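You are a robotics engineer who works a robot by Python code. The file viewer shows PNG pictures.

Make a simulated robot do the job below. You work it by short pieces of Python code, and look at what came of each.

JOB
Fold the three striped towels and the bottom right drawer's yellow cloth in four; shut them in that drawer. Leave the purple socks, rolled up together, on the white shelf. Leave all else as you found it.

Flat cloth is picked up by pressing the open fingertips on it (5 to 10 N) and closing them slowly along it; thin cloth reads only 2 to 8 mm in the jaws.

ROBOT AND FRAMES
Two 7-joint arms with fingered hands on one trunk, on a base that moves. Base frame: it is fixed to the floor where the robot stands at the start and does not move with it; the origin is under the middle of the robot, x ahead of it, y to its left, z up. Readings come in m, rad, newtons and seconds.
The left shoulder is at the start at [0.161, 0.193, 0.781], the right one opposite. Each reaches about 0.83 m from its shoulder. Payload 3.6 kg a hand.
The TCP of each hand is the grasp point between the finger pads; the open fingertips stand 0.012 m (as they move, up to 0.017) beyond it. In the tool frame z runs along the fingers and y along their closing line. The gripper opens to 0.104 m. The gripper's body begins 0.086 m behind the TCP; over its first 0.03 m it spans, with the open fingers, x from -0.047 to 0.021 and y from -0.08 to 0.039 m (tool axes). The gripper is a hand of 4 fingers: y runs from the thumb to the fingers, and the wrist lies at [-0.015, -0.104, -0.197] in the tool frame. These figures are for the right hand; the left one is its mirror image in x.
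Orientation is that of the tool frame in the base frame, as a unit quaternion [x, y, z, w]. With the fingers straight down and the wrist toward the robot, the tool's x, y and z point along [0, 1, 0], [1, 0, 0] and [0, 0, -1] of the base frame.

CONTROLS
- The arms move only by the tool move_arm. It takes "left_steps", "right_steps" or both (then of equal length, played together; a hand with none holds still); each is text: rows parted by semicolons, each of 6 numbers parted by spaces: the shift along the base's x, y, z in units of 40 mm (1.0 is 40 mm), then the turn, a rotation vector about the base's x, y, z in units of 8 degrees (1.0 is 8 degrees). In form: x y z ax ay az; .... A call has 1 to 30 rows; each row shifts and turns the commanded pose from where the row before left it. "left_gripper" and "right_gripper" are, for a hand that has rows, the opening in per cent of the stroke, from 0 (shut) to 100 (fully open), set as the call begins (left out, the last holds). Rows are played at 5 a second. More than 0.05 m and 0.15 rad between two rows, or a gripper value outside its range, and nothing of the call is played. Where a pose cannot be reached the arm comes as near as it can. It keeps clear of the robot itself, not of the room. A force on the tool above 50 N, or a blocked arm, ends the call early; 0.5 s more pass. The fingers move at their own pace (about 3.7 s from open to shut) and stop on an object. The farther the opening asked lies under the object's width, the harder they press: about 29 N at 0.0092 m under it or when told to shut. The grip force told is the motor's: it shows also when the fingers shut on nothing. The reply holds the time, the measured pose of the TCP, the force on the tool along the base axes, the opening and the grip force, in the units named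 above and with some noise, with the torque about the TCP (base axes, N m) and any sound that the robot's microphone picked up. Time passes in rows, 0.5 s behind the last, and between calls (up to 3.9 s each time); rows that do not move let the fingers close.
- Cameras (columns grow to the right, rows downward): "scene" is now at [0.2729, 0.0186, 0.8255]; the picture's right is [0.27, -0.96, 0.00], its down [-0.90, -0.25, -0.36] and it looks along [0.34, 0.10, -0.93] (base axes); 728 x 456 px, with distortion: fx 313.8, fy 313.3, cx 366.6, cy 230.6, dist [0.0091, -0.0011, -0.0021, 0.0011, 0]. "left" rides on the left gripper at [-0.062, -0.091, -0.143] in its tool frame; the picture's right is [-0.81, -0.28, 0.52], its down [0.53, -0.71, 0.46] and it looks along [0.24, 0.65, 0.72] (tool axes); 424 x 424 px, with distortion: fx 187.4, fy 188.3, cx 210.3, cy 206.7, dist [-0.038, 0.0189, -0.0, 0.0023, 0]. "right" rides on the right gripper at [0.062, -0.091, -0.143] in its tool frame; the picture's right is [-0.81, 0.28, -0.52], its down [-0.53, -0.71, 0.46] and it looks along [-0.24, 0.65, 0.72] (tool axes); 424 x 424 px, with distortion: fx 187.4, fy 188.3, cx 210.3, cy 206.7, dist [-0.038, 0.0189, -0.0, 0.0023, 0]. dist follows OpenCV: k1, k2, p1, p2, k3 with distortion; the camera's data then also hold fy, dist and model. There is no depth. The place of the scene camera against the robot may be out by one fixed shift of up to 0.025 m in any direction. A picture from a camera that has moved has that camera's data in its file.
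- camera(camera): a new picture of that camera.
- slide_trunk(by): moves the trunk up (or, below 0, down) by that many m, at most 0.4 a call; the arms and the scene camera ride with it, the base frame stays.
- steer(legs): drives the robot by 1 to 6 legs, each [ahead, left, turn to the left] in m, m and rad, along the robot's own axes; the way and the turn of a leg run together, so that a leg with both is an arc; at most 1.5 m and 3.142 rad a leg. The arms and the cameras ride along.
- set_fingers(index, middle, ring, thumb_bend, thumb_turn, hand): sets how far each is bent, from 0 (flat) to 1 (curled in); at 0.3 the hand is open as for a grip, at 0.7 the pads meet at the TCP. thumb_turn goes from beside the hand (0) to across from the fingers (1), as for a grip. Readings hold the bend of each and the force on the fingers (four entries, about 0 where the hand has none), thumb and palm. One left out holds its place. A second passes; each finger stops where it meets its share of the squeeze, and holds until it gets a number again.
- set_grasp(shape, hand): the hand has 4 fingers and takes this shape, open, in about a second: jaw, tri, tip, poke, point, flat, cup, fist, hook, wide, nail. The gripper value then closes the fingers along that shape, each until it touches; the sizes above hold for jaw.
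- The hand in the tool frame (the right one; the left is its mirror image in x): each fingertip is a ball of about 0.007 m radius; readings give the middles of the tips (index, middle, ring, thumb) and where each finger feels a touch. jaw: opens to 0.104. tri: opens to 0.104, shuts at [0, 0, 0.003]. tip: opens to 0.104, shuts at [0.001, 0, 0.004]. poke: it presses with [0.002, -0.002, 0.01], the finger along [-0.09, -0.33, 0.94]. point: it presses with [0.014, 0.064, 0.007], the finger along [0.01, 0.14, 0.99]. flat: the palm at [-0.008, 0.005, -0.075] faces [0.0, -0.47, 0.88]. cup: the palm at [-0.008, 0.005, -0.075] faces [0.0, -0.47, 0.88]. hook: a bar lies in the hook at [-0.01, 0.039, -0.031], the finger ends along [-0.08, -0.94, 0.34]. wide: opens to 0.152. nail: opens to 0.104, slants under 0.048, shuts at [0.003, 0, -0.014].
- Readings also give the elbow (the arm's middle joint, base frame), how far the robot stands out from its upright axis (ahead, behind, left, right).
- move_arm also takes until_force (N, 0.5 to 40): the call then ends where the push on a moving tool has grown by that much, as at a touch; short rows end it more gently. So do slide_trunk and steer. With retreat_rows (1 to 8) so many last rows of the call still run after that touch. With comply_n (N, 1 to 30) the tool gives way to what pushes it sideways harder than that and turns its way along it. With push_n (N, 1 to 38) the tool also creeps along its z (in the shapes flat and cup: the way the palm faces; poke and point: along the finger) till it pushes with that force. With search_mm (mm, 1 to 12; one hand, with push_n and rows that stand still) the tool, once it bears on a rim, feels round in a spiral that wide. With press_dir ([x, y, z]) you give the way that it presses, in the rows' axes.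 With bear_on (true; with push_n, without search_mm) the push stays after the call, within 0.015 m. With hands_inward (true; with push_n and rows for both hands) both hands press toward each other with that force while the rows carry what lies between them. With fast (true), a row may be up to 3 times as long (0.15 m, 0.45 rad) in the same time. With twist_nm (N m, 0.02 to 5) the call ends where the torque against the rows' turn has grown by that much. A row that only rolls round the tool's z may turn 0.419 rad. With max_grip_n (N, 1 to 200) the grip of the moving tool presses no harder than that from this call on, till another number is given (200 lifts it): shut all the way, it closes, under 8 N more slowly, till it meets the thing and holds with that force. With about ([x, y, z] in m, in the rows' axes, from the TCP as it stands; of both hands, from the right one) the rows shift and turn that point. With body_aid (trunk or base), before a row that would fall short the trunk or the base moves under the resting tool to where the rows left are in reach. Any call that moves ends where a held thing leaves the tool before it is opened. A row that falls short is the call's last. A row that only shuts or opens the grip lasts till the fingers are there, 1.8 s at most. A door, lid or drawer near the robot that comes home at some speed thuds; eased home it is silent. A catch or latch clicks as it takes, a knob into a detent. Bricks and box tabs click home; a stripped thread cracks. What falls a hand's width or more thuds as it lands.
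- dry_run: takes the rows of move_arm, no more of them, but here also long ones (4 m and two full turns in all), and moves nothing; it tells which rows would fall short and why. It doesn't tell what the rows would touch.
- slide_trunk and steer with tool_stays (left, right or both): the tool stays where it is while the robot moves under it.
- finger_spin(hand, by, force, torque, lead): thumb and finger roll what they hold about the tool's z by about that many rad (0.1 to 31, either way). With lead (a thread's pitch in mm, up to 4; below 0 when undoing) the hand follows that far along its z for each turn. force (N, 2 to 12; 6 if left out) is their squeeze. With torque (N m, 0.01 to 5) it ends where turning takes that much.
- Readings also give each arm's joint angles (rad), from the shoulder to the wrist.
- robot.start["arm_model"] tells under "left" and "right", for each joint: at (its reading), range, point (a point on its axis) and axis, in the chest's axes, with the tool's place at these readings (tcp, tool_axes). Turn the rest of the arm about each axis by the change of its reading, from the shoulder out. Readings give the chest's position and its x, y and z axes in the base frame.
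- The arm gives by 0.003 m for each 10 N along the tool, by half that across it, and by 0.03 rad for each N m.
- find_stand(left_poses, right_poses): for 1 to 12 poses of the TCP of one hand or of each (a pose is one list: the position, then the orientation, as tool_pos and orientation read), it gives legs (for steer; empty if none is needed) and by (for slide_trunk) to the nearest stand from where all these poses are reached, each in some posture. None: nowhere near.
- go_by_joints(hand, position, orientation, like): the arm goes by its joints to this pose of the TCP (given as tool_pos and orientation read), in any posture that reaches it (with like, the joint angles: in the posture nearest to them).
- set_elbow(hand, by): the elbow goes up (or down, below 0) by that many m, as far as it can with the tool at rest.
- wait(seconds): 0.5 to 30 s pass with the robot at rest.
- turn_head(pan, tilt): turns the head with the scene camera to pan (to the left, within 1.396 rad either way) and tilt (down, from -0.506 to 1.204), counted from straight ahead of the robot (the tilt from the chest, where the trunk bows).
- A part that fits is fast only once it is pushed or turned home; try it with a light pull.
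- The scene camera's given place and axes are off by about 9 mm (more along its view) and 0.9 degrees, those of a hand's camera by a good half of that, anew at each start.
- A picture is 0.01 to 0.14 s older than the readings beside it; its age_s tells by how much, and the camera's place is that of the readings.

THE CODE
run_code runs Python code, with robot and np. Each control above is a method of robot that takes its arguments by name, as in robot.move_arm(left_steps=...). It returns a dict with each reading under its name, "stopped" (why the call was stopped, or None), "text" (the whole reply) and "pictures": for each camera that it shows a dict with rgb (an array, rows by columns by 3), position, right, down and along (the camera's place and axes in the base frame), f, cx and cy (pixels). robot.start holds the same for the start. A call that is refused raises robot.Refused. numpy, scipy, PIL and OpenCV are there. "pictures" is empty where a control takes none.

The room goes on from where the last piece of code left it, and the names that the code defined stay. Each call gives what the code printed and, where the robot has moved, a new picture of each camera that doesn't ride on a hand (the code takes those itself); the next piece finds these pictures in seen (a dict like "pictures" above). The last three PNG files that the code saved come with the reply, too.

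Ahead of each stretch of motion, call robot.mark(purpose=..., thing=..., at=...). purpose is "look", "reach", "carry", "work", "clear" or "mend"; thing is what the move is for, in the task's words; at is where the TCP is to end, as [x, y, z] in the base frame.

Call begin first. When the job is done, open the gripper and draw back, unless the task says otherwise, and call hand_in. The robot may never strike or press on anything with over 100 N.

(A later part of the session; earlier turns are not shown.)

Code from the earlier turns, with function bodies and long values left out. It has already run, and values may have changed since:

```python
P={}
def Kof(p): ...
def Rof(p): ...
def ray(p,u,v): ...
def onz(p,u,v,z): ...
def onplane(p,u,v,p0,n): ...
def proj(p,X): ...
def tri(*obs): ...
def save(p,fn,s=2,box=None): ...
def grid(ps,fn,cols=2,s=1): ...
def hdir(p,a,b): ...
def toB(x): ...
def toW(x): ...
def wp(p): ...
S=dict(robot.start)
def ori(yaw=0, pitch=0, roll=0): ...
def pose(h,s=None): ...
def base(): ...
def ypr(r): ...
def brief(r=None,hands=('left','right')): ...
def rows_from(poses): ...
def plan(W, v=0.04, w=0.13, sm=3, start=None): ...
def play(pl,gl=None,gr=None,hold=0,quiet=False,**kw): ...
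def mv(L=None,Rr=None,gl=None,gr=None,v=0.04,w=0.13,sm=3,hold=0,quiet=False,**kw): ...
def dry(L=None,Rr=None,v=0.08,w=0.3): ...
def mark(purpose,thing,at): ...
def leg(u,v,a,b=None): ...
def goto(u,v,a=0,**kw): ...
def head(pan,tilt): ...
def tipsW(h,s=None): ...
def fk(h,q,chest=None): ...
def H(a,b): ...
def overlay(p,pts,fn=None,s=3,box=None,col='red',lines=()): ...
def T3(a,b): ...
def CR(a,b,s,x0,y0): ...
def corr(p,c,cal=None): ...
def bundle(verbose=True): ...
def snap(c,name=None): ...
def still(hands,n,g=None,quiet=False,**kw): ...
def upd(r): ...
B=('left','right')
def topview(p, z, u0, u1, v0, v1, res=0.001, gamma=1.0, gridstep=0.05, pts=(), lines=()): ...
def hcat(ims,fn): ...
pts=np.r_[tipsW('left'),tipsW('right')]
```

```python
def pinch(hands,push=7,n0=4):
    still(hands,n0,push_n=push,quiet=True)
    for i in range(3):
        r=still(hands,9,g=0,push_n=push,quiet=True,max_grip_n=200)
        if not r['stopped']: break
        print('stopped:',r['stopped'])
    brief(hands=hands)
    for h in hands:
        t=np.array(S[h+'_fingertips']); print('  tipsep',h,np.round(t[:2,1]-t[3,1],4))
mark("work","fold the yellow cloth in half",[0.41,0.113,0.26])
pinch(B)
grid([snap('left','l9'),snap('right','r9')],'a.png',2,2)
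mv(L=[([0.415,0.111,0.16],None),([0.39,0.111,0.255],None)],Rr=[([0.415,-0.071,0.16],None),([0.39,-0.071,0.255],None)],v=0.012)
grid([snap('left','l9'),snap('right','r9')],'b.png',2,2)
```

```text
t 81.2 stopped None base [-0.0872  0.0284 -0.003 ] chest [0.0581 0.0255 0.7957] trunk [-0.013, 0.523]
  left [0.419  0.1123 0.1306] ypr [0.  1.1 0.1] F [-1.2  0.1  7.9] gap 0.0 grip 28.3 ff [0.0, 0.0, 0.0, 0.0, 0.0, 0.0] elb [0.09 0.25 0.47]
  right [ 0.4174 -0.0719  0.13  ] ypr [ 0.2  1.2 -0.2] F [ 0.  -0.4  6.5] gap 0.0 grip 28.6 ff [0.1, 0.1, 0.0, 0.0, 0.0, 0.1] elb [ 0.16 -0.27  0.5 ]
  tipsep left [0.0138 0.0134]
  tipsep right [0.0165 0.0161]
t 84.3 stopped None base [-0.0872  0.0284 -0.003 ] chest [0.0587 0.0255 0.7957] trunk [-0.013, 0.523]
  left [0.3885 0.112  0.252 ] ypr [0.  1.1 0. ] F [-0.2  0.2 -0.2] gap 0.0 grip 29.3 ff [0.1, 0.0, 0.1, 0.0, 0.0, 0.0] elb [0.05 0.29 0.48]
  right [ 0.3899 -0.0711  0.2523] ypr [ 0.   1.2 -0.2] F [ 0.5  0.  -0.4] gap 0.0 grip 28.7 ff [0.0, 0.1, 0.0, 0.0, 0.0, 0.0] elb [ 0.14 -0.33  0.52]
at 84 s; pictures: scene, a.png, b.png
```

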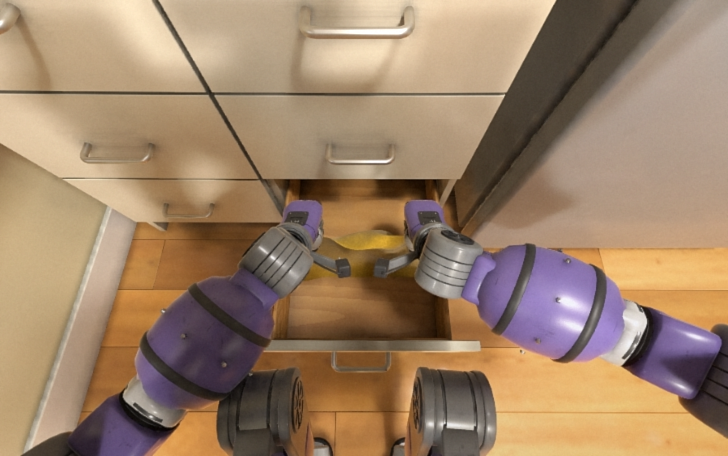

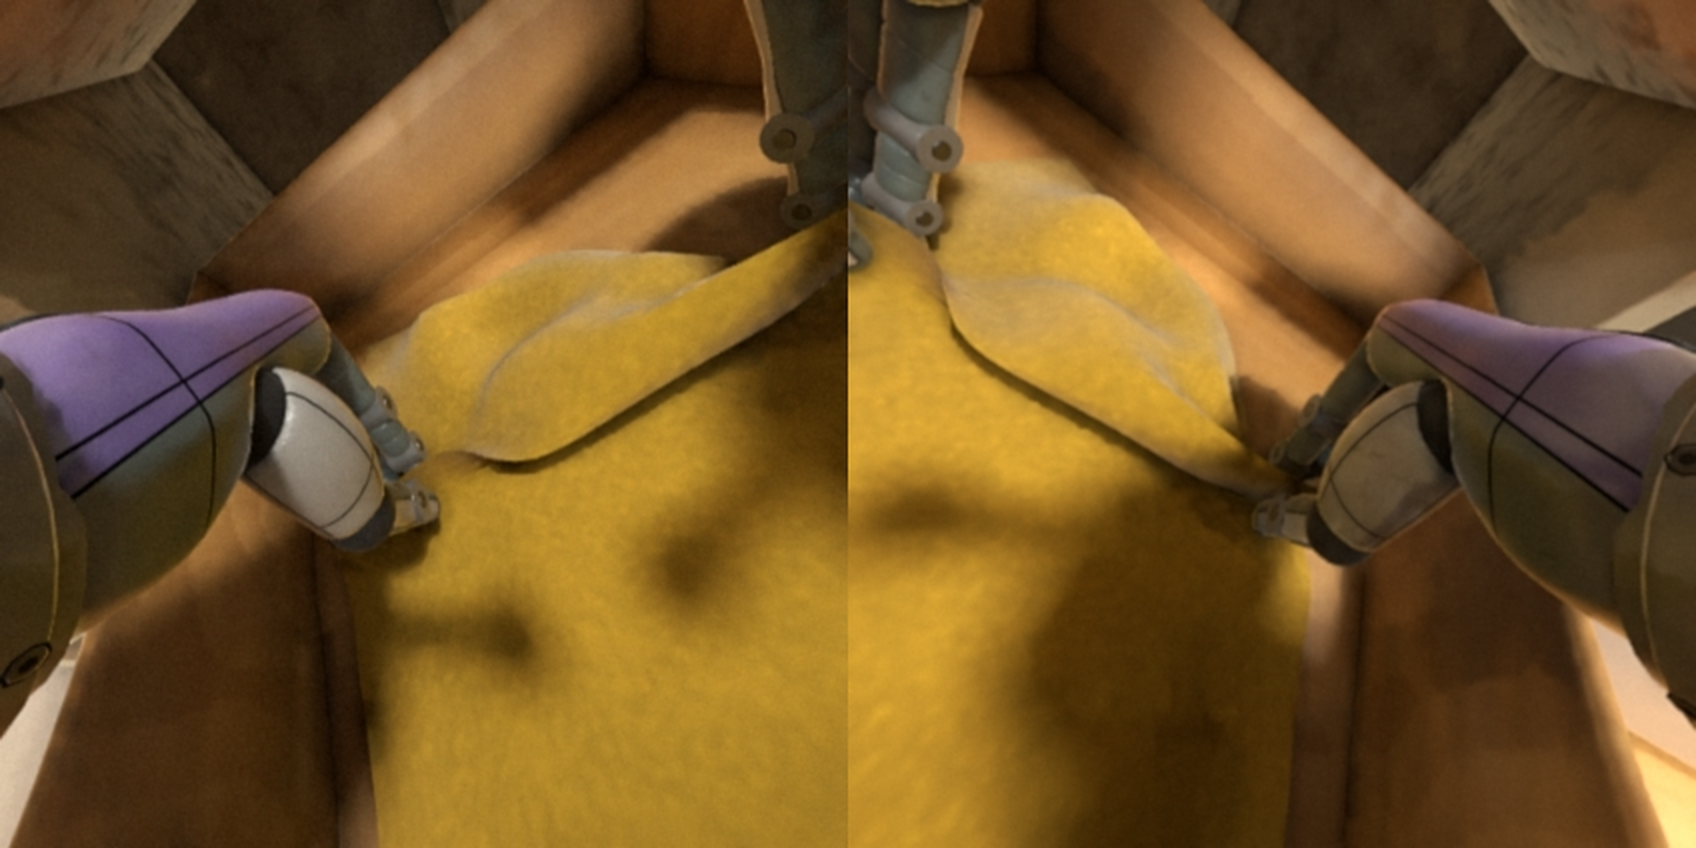

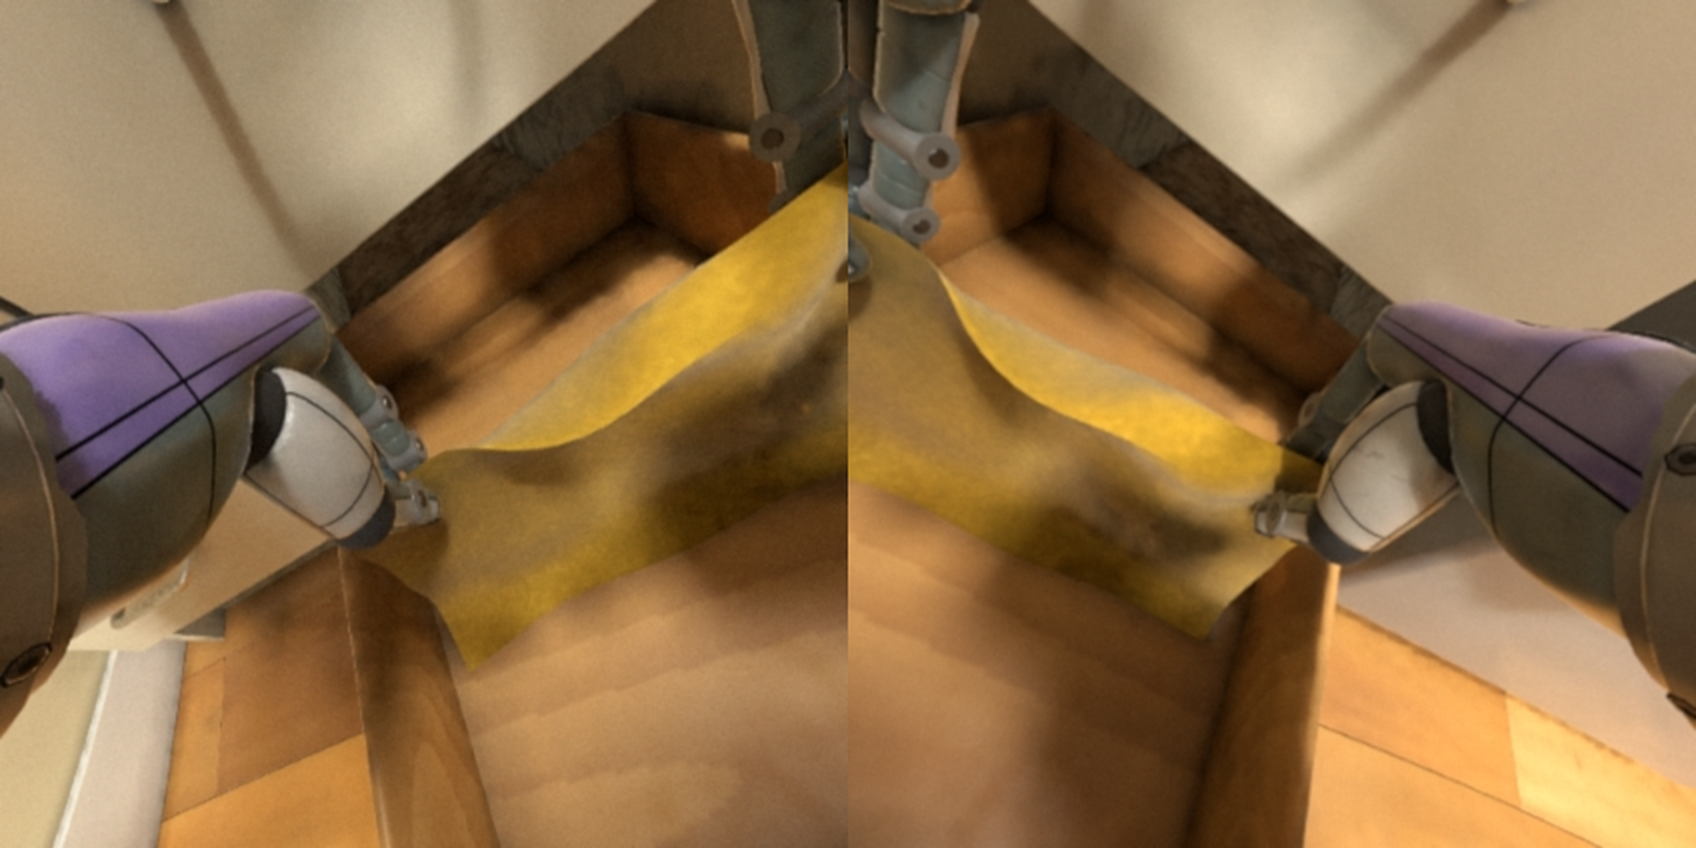

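```python
def both(pts,vl,vr):
    return [([u,vl,z],ori(0,p)) for u,z,p in pts],[([u,vr,z],ori(0,p)) for u,z,p in pts]
pts=[(0.41,0.30,4),(0.438,0.305,8),(0.438,0.278,8),(0.385,0.215,-4),(0.335,0.168,-14),(0.295,0.142,-18)]
WL,WR=both(pts,0.113,-0.072)
dry(WL,WR,v=0.03)
mv(WL[:2],WR[:2],v=0.015)
grid([snap('left','l9'),snap('right','r9')],'b.png',2,2)
```

```text
dry(11 rows): every row is in reach
left fingertips at the last pose, as now bent (base frame): [[0.277, 0.146, 0.138], [0.275, 0.164, 0.138], [0.274, 0.18, 0.14], [0.263, 0.15, 0.144]]
right fingertips at the last pose, as now bent (base frame): [[0.298, -0.027, 0.141], [0.3, -0.043, 0.14], [0.305, -0.059, 0.141], [0.284, -0.034, 0.146]]
t 86.4 stopped None base [-0.0872  0.0284 -0.003 ] chest [0.0588 0.0256 0.7952] trunk [-0.013, 0.523]
  left [0.4386 0.1132 0.3048] ypr [-0.   8.2  0. ] F [-0.2  0.1  0. ] gap 0.0 grip 28.7 ff [0.0, 0.1, 0.0, 0.1, 0.0, 0.0] elb [0.07 0.29 0.48]
  right [ 0.4381 -0.0721  0.305 ] ypr [0.  8.1 0. ] F [ 0.1 -0.4  0.3] gap 0.0 grip 28.7 ff [0.0, 0.0, 0.0, 0.0, 0.0, 0.0] elb [ 0.16 -0.33  0.53]
at 87 s; pictures: scene, b.png
```

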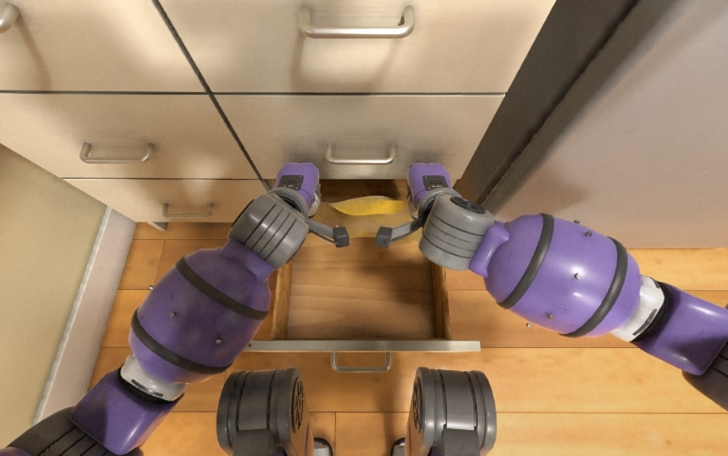

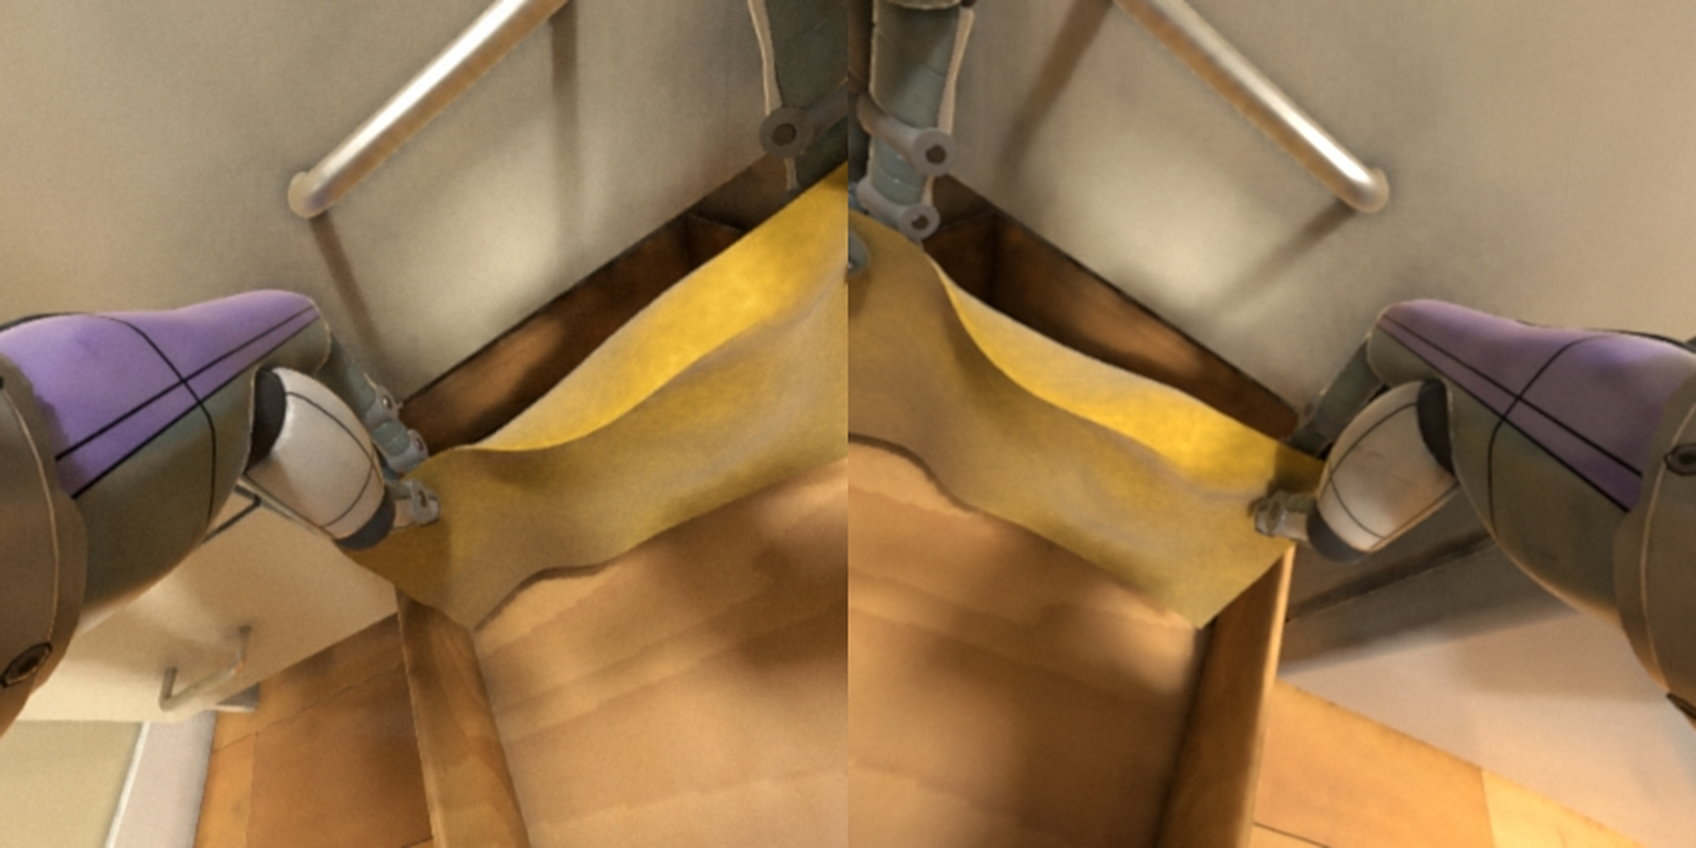

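```python
l9,r9=P['l9'],P['r9'];s9=snap('scene','s9')
print(tri((l9,*H(535,573)),(r9,*H(905-848,447))),tri((l9,*H(610,562)),(r9,*H(960-848,497))))
save(s9,'a.png',8,(290,170,440,260))
```

```text
(array([0.4347, 0.109 , 0.1591]), [0.0004, 0.0004]) (array([0.4137, 0.0604, 0.1807]), [0.0013, 0.0013])
at 87 s; pictures: a.png
```

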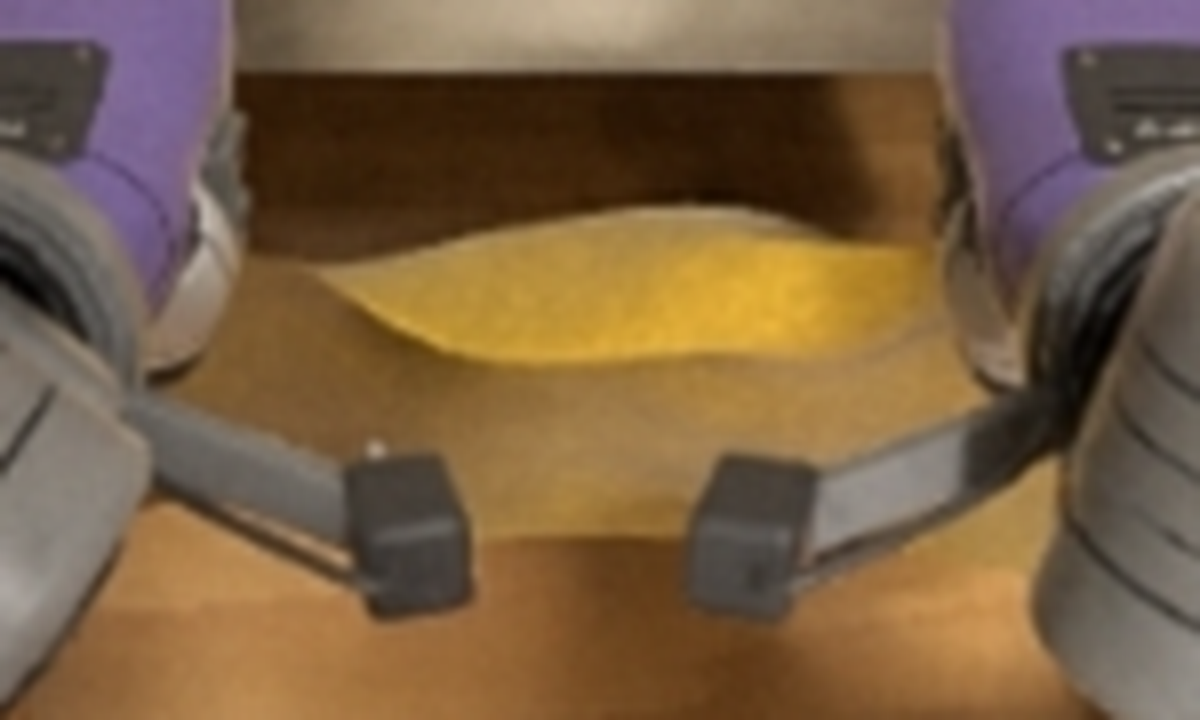

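```python
mark("work","fold the yellow cloth in half",[0.292,0.113,0.142])
pts=[(0.44,0.262,8),(0.405,0.243,2),(0.36,0.203,-8),(0.32,0.165,-15),(0.292,0.142,-18)]
WL,WR=both(pts,0.114,-0.072)
mv(WL,WR,v=0.012)
grid([snap('left','l9'),snap('right','r9')],'b.png',2,2);s9=snap('scene','s9')
hcat([topview(P[n],0.122,0.2,0.62,-0.15,0.2,0.0007,0.6) for n in ('l9','r9','s9')],'a.png')
```

```text
t 92.2 stopped None base [-0.0872  0.0284 -0.003 ] chest [0.0587 0.0255 0.7956] trunk [-0.013, 0.523]
  left [0.2915 0.1135 0.1417] ypr [  0.1 -17.9   0.1] F [-0.5  0.1 -0.1] gap 0.0 grip 28.8 ff [0.0, 0.0, 0.0, 0.0, 0.0, 0.0] elb [0.07 0.31 0.48]
  right [ 0.2921 -0.0723  0.1418] ypr [ -0.  -18.1  -0.1] F [ 0.8  0.3 -1. ] gap 0.0 grip 29.0 ff [0.0, 0.0, 0.0, 0.0, 0.1, 0.0] elb [ 0.13 -0.31  0.51]
at 92 s; pictures: scene, b.png, a.png
```

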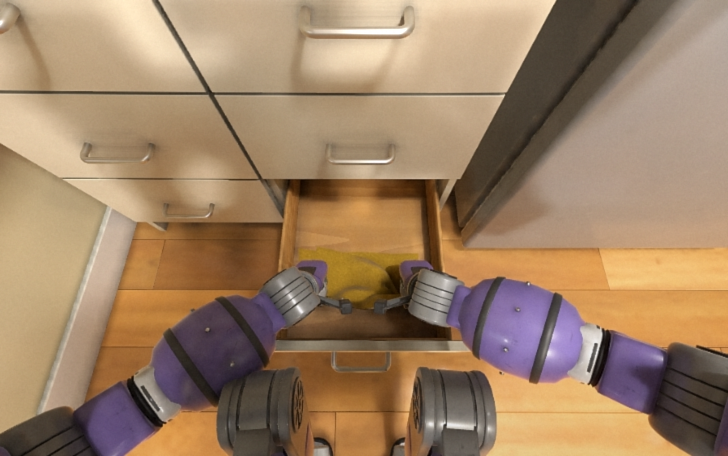

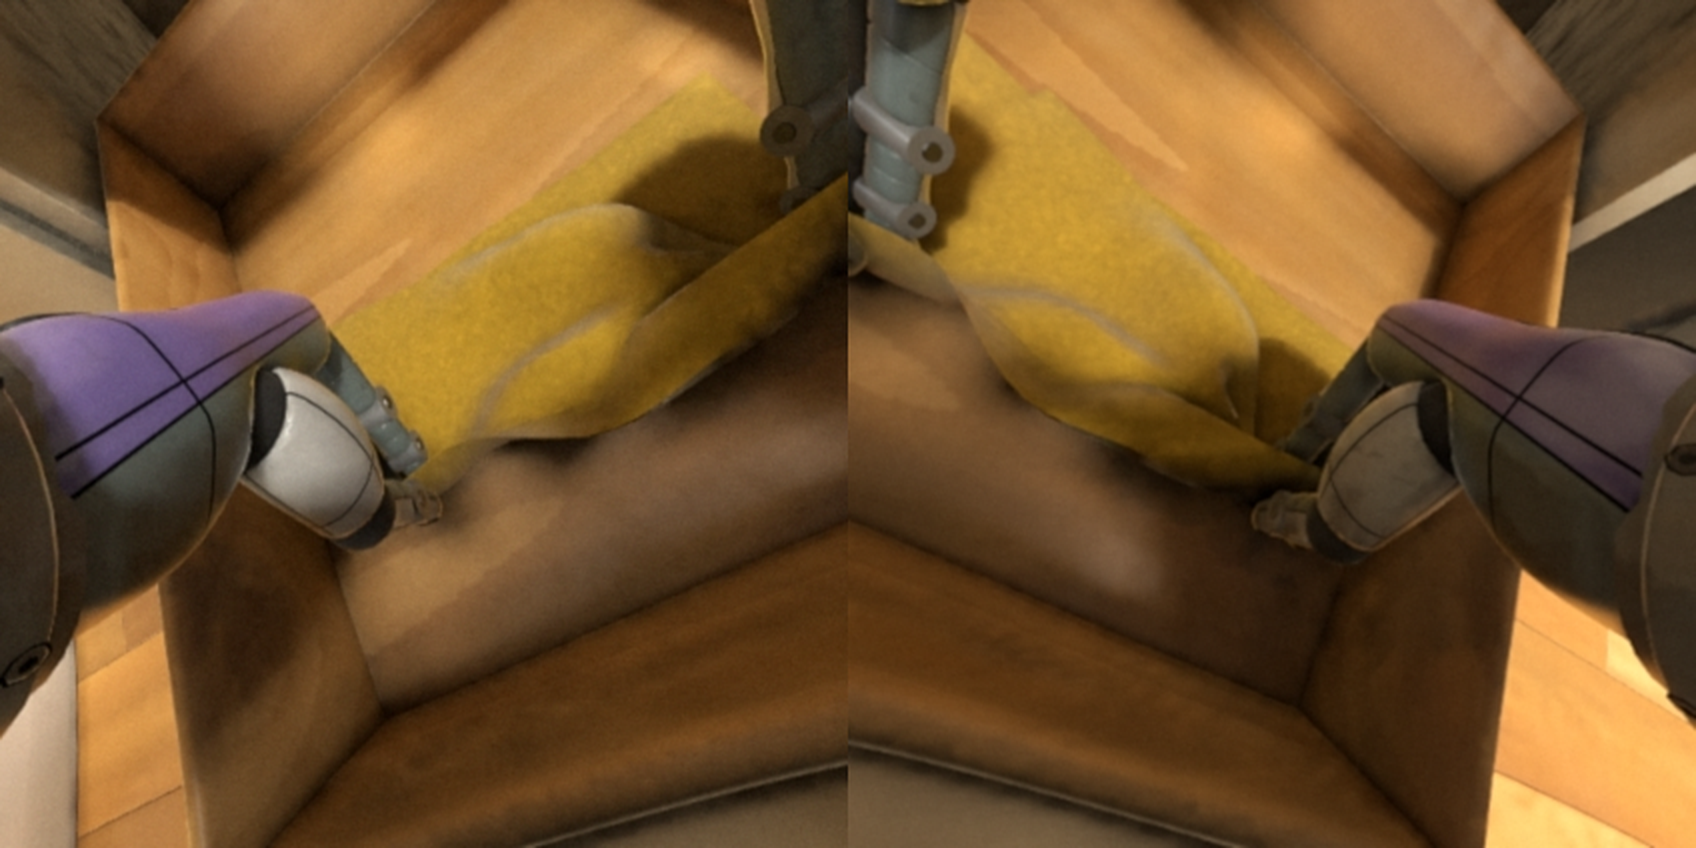

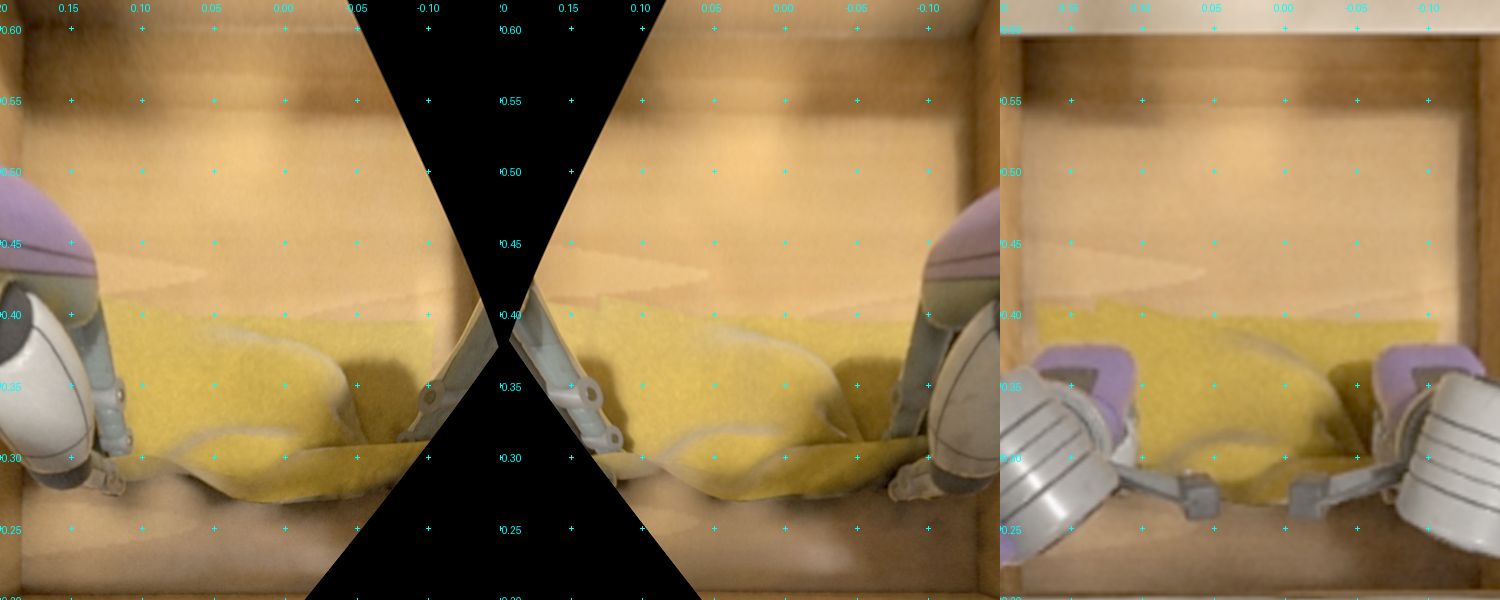

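```python
mark("mend","the yellow cloth",[0.35,0.29,0.5])
still(['right'],4,g=40,quiet=True)
WL=[([0.31,0.113,0.2],ori(0,-12)),([0.35,0.13,0.42],ori(0,15)),([0.35,0.29,0.50],ori(0,35))]
WR=[([0.30,-0.072,0.2],ori(0,-15)),([0.33,-0.08,0.34],ori(0,0)),([0.33,-0.09,0.37],ori(0,15))]
r=dry(WL,WR,v=0.04)
if 'every row' in r['text']:
    mv(WL,WR,v=0.03)
    grid([snap('left','l9'),snap('right','r9')],'b.png',2,2)
```

```text
dry(12 rows): left hand would fall short: row 8, 9, 10, 11, 12 (row 8: joint 4 at its end (1 is at the shoulder); short by 0.015 m and 0.035 rad; the last pose is in reach with the trunk moved by 0.05 m; with body_aid the robot looks for a place from which the rows are in reach)
left fingertips at the last pose, as now bent (base frame): [[0.311, 0.33, 0.497], [0.308, 0.348, 0.497], [0.304, 0.363, 0.5], [0.298, 0.334, 0.49]]
right fingertips at the last pose, as now bent (base frame): [[0.366, -0.034, 0.373], [0.368, -0.051, 0.373], [0.369, -0.067, 0.377], [0.312, -0.048, 0.359]]
at 94 s; pictures: scene
```

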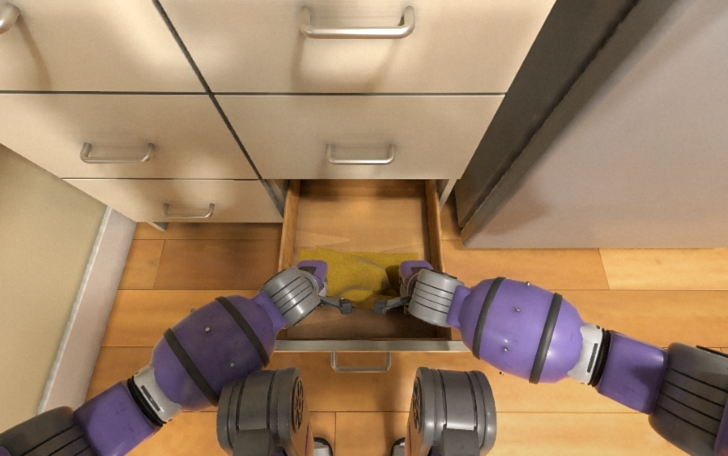

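```python
WL=[([0.31,0.113,0.2],ori(0,-12)),([0.37,0.14,0.385],ori(0,12)),([0.38,0.31,0.44],ori(0,22))]
r=dry(WL,WR,v=0.04)
if 'every row' in r['text']:
    mv(WL,WR,v=0.03)
    grid([snap('left','l9'),snap('right','r9')],'b.png',2,2)
```

```text
dry(11 rows): every row is in reach
left fingertips at the last pose, as now bent (base frame): [[0.337, 0.354, 0.437], [0.335, 0.371, 0.437], [0.331, 0.387, 0.44], [0.323, 0.358, 0.433]]
right fingertips at the last pose, as now bent (base frame): [[0.366, -0.034, 0.373], [0.368, -0.051, 0.373], [0.369, -0.067, 0.377], [0.312, -0.048, 0.36]]
t 97.6 stopped None base [-0.0872  0.0284 -0.003 ] chest [0.0586 0.0255 0.7958] trunk [-0.013, 0.523]
  left [0.3802 0.3098 0.4399] ypr [-0.1 21.6 -0.3] F [-0.  -0.2  0.3] gap 0.0 grip 29.0 ff [0.0, 0.1, 0.0, 0.0, 0.0, 0.1] elb [0.02 0.51 0.69]
  right [ 0.3295 -0.0901  0.3694] ypr [ 0.1 14.8 -0. ] F [0.3 0.2 0.4] gap 0.0408 grip 0.0 ff [0.1, 0.1, 0.0, 0.0, 0.1, 0.1] elb [ 0.1  -0.38  0.56]
at 98 s; pictures: scene, b.png
```

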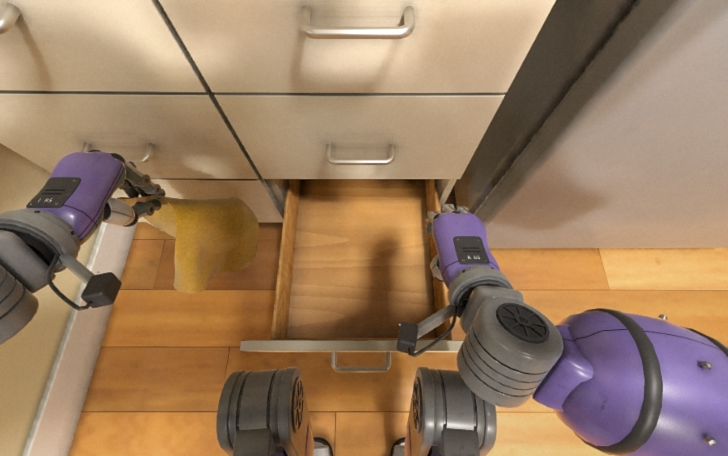

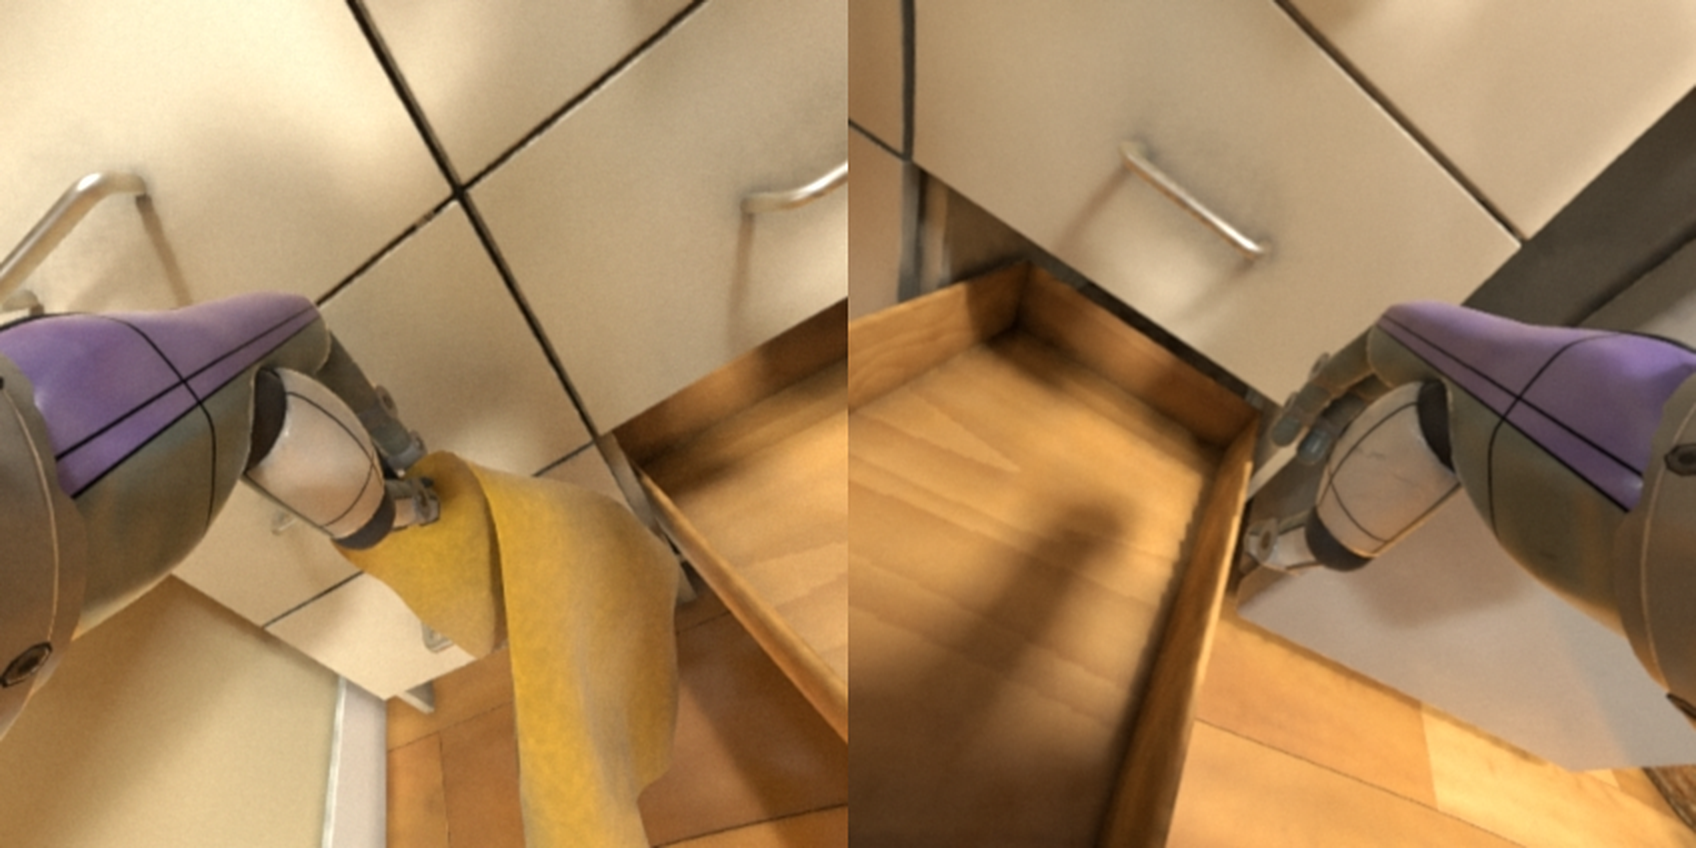

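```python
mark("reach","the bottom right drawer's front",[0.15,-0.03,0.265])
upd(robot.set_elbow(hand='left',by=-0.15))
goto(-0.32,0.05,0)
WR=[([0.12,-0.04,0.33],ori(0,30)),([0.15,-0.03,0.265],ori(0,36))]
dry(Rr=WR+[([0.33,-0.03,0.265],None)],v=0.03)
```

```text
t 101.8 stopped None base [-0.3214  0.0443  0.011 ] chest [-0.1706  0.0466  0.796 ] trunk [-0.013, 0.523]
  left [0.1491 0.3332 0.4397] ypr [ 0.4 21.6 -0.2] F [0.5 0.  0.1] gap 0.0 grip 29.2 ff [0.0, 0.1, 0.0, 0.0, 0.0, 0.0] elb [-0.3   0.39  0.55]
  right [ 0.101  -0.0674  0.3704] ypr [ 0.4 14.8  0.1] F [ 0.2 -0.4  1. ] gap 0.0408 grip 0.0 ff [0.0, 0.1, 0.0, 0.1, 0.1, 0.1] elb [-0.13 -0.36  0.56]
dry(11 rows): right hand would fall short: row 2, 3, 4 (row 2: the arm would meet the robot's body; short by 0.015 m and 0.07 rad; another posture of the arm reaches the last pose; with body_aid the robot looks for a place from which the rows are in reach)
right fingertips at the last pose, as now bent (base frame): [[0.355, 0.025, 0.278], [0.357, 0.008, 0.278], [0.357, -0.008, 0.281], [0.309, 0.013, 0.245]]
at 102 s; pictures: scene
```

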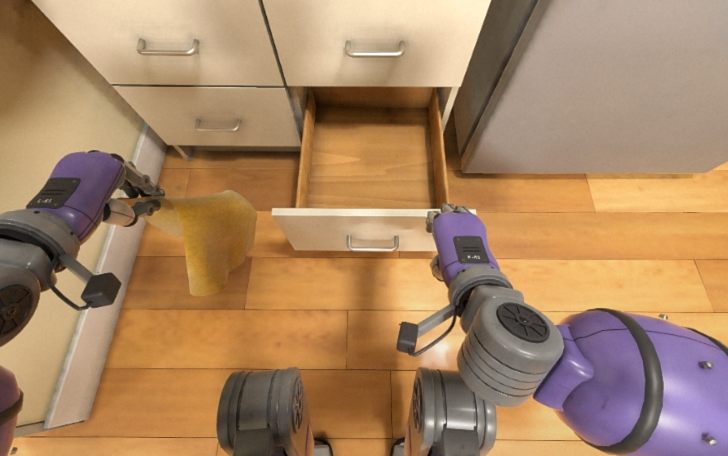

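```python
WR=[([0.135,-0.05,0.33],ori(0,16)),([0.155,-0.04,0.283],ori(0,20))]
W2=[([0.22,-0.04,0.278],ori(0,25)),([0.335,-0.04,0.27],ori(0,38))]
r=dry(Rr=WR+W2,v=0.03)
if 'every row' in r['text']:
    mv(Rr=WR,gr=8,v=0.02,hold=2)
    mark("work","push the bottom right drawer shut",[0.47,-0.04,0.27])
    mv(Rr=W2,v=0.015)
```

```text
dry(10 rows): every row is in reach
right fingertips at the last pose, as now bent (base frame): [[0.361, 0.015, 0.284], [0.363, -0.002, 0.284], [0.363, -0.018, 0.287], [0.317, 0.003, 0.25]]
t 108.7 stopped None base [-0.3152  0.0474  0.007 ] chest [-0.1715  0.0467  0.796 ] trunk [-0.013, 0.523]
  right [ 0.1515 -0.0396  0.284 ] ypr [-0.3 20.1 -0.1] F [-8.4 -1.8  4.9] gap 0.006 grip 0.1 ff [0.1, 9.2, 0.0, 0.0, 0.1, 0.0] elb [-0.12 -0.31  0.52]
t 112.2 stopped None base [-0.3152  0.0474  0.007 ] chest [-0.1716  0.0467  0.7961] trunk [-0.013, 0.523]
  right [ 0.3329 -0.0392  0.2693] ypr [ 0.4 38.1 -0.1] F [-12.8  -0.4   4.4] gap 0.007 grip 0.1 ff [0.1, 12.8, 0.0, 0.0, 0.1, 0.1] elb [-0.04 -0.24  0.51]
at 112 s; pictures: scene
```

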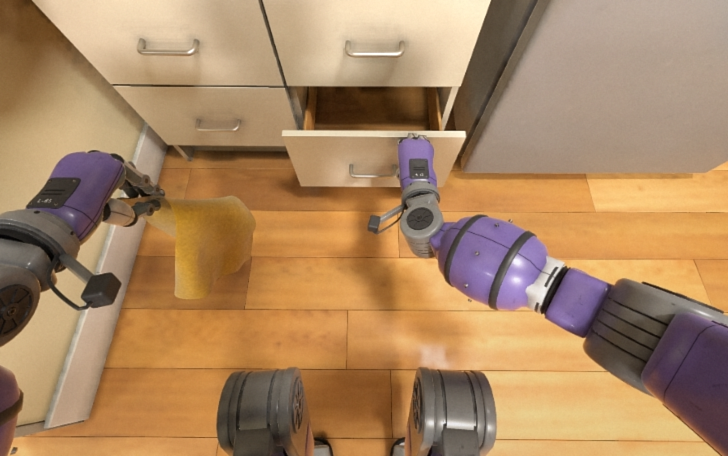

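```python
b=base()
r=upd(robot.steer(legs=[leg(b[0]+0.113,b[1],b[2])],until_force=20)); brief(hands=['right'])
p0,o0=pose('right')
mv(Rr=[([0.478,p0[1],p0[2]],None)],v=0.004,sm=1,until_force=10)
p=snap('right','r9');save(p,'a.png',2)
```

```text
t 116.2 stopped None base [-0.2022  0.0447  0.009 ] chest [-0.0585  0.0468  0.7961] trunk [-0.013, 0.523]
  right [ 0.4473 -0.0391  0.2688] ypr [ 0.4 38.1 -0.1] F [-11.   -0.8   4.3] gap 0.0068 grip 0.0 ff [0.1, 10.8, 0.1, 0.0, 0.1, 0.1] elb [ 0.08 -0.24  0.51]
t 118.2 stopped stopped in row 7 (right hand): the force on the tool changed by as much as was asked; the commanded pose now lies on the row's line, as far along as the tool got base [-0.2021  0.0447  0.009 ] chest [-0.0582  0.0468  0.7961] trunk [-0.013, 0.523]
  right [ 0.4586 -0.0382  0.2668] ypr [ 0.1 38.5 -0.2] F [-8.5 -0.8  1.4] gap 0.007 grip 0.1 ff [0.1, 8.7, 0.0, 0.1, 0.0, 0.1] elb [ 0.08 -0.23  0.51]
at 118 s; pictures: scene, a.png
```

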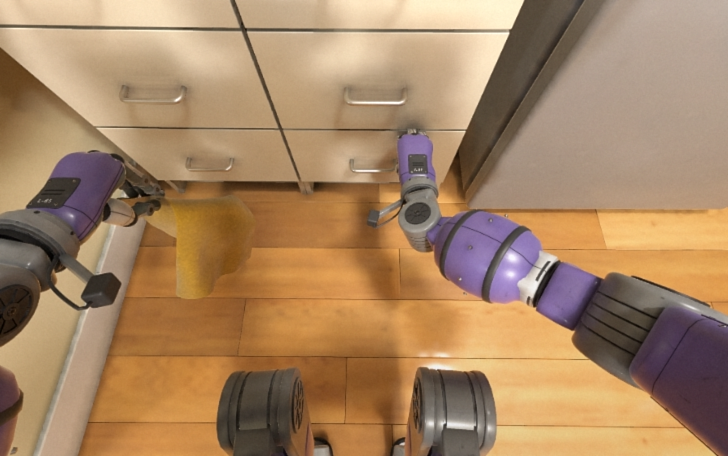

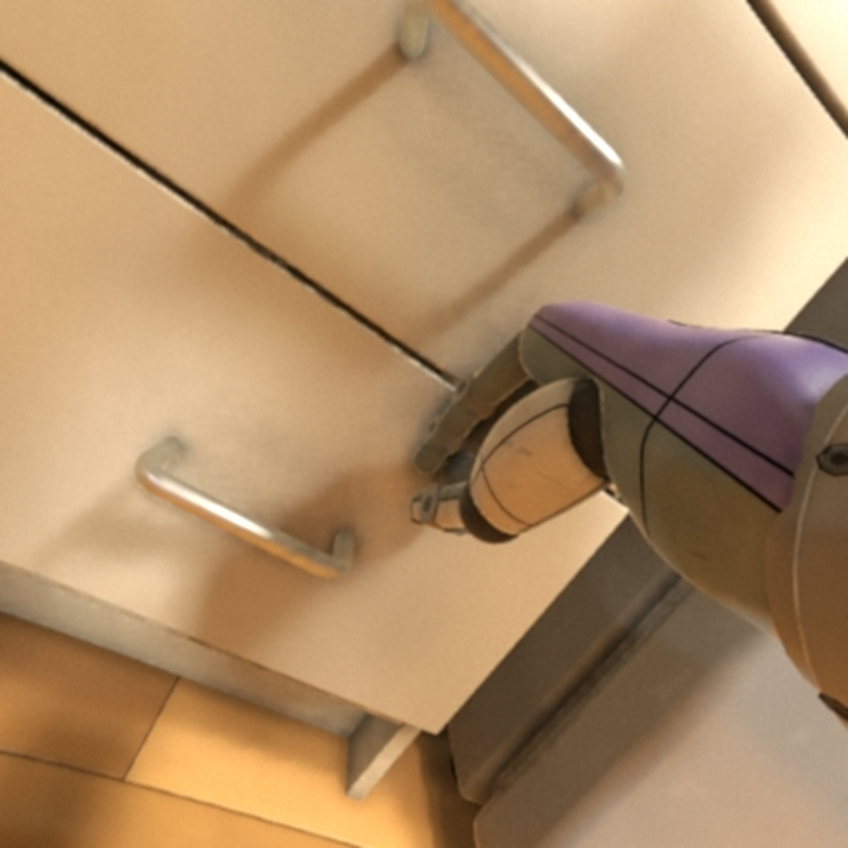

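```python
mark("carry","the yellow cloth",[0.27,0.24,0.84])
WL=[([0.27,0.31,0.44],None),([0.27,0.24,0.44],ori(0,22))]
WR=[([0.40,-0.05,0.30],None),([0.27,-0.12,0.44],ori(0,22))]
r=dry(WL,WR,v=0.04)
mv(WL,WR,v=0.035,gr=70)
```

```text
dry(7 rows): every row is in reach
left fingertips at the last pose, as now bent (base frame): [[0.238, 0.269, 0.437], [0.235, 0.287, 0.437], [0.232, 0.303, 0.44], [0.223, 0.273, 0.433]]
right fingertips at the last pose, as now bent (base frame): [[0.298, -0.075, 0.442], [0.302, -0.091, 0.442], [0.302, -0.108, 0.446], [0.277, -0.084, 0.434]]
t 120.8 stopped None base [-0.2022  0.0447  0.009 ] chest [-0.0581  0.0468  0.7963] trunk [-0.013, 0.523]
  left [0.2703 0.2397 0.4398] ypr [-0.  22.2 -0.1] F [ 0.6  0.  -0.1] gap 0.0 grip 28.7 ff [0.0, 0.0, 0.1, 0.0, 0.1, 0.0] elb [-0.17  0.31  0.5 ]
  right [ 0.273  -0.1206  0.4417] ypr [ 0.2 21.5  0. ] F [ 0.3 -0.1  0.9] gap 0.0754 grip 0.0 ff [0.0, 0.0, 0.0, 0.0, 0.0, 0.1] elb [ 0.   -0.41  0.61]
at 121 s; pictures: scene
```

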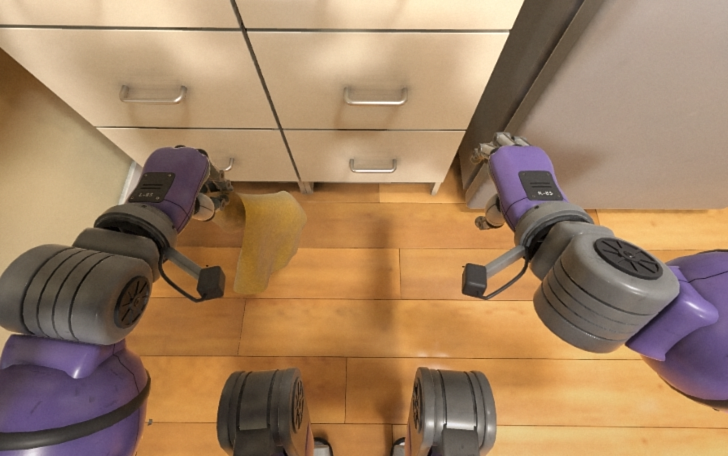

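```python
TR=[(S['trunk travel left (down, up)'],S['chest position'],S['chest axes'],S['robot x, y, heading'])]
def trunk(by,**kw):
    r=upd(robot.slide_trunk(by=by,**kw)); brief(); TR.append((S['trunk travel left (down, up)'],S['chest position'],S['chest axes'],S['robot x, y, heading'])); print(S['stands out'],S['chest axes'][0]); return r
trunk(0.4)
head(0.35,0.75)
p=snap('scene','s10');save(p,'a.png',2);print(p['position'])
```

```text
t 128.0 stopped None base [-0.2022  0.0447  0.009 ] chest [-0.1556  0.046   1.1891] trunk [-0.413, 0.123]
  left [0.27   0.2396 0.839 ] ypr [-0.  22.2 -0.1] F [ 0.5 -0.4  0.2] gap 0.0 grip 29.0 ff [0.0, 0.0, 0.1, 0.0, 0.0, 0.1] elb [-0.17  0.3   0.87]
  right [ 0.2735 -0.1212  0.8409] ypr [ 0.3 21.6  0.3] F [-0.5 -0.3  1.3] gap 0.0754 grip 0.1 ff [0.0, 0.0, 0.1, 0.0, 0.1, 0.1] elb [-0.13 -0.28  0.9 ]
[0.53, 0.26, 0.31, 0.4] [0.8803, 0.1288, -0.4566]
[-0.0185  0.0755  1.2819]
at 129 s; pictures: scene, a.png
```

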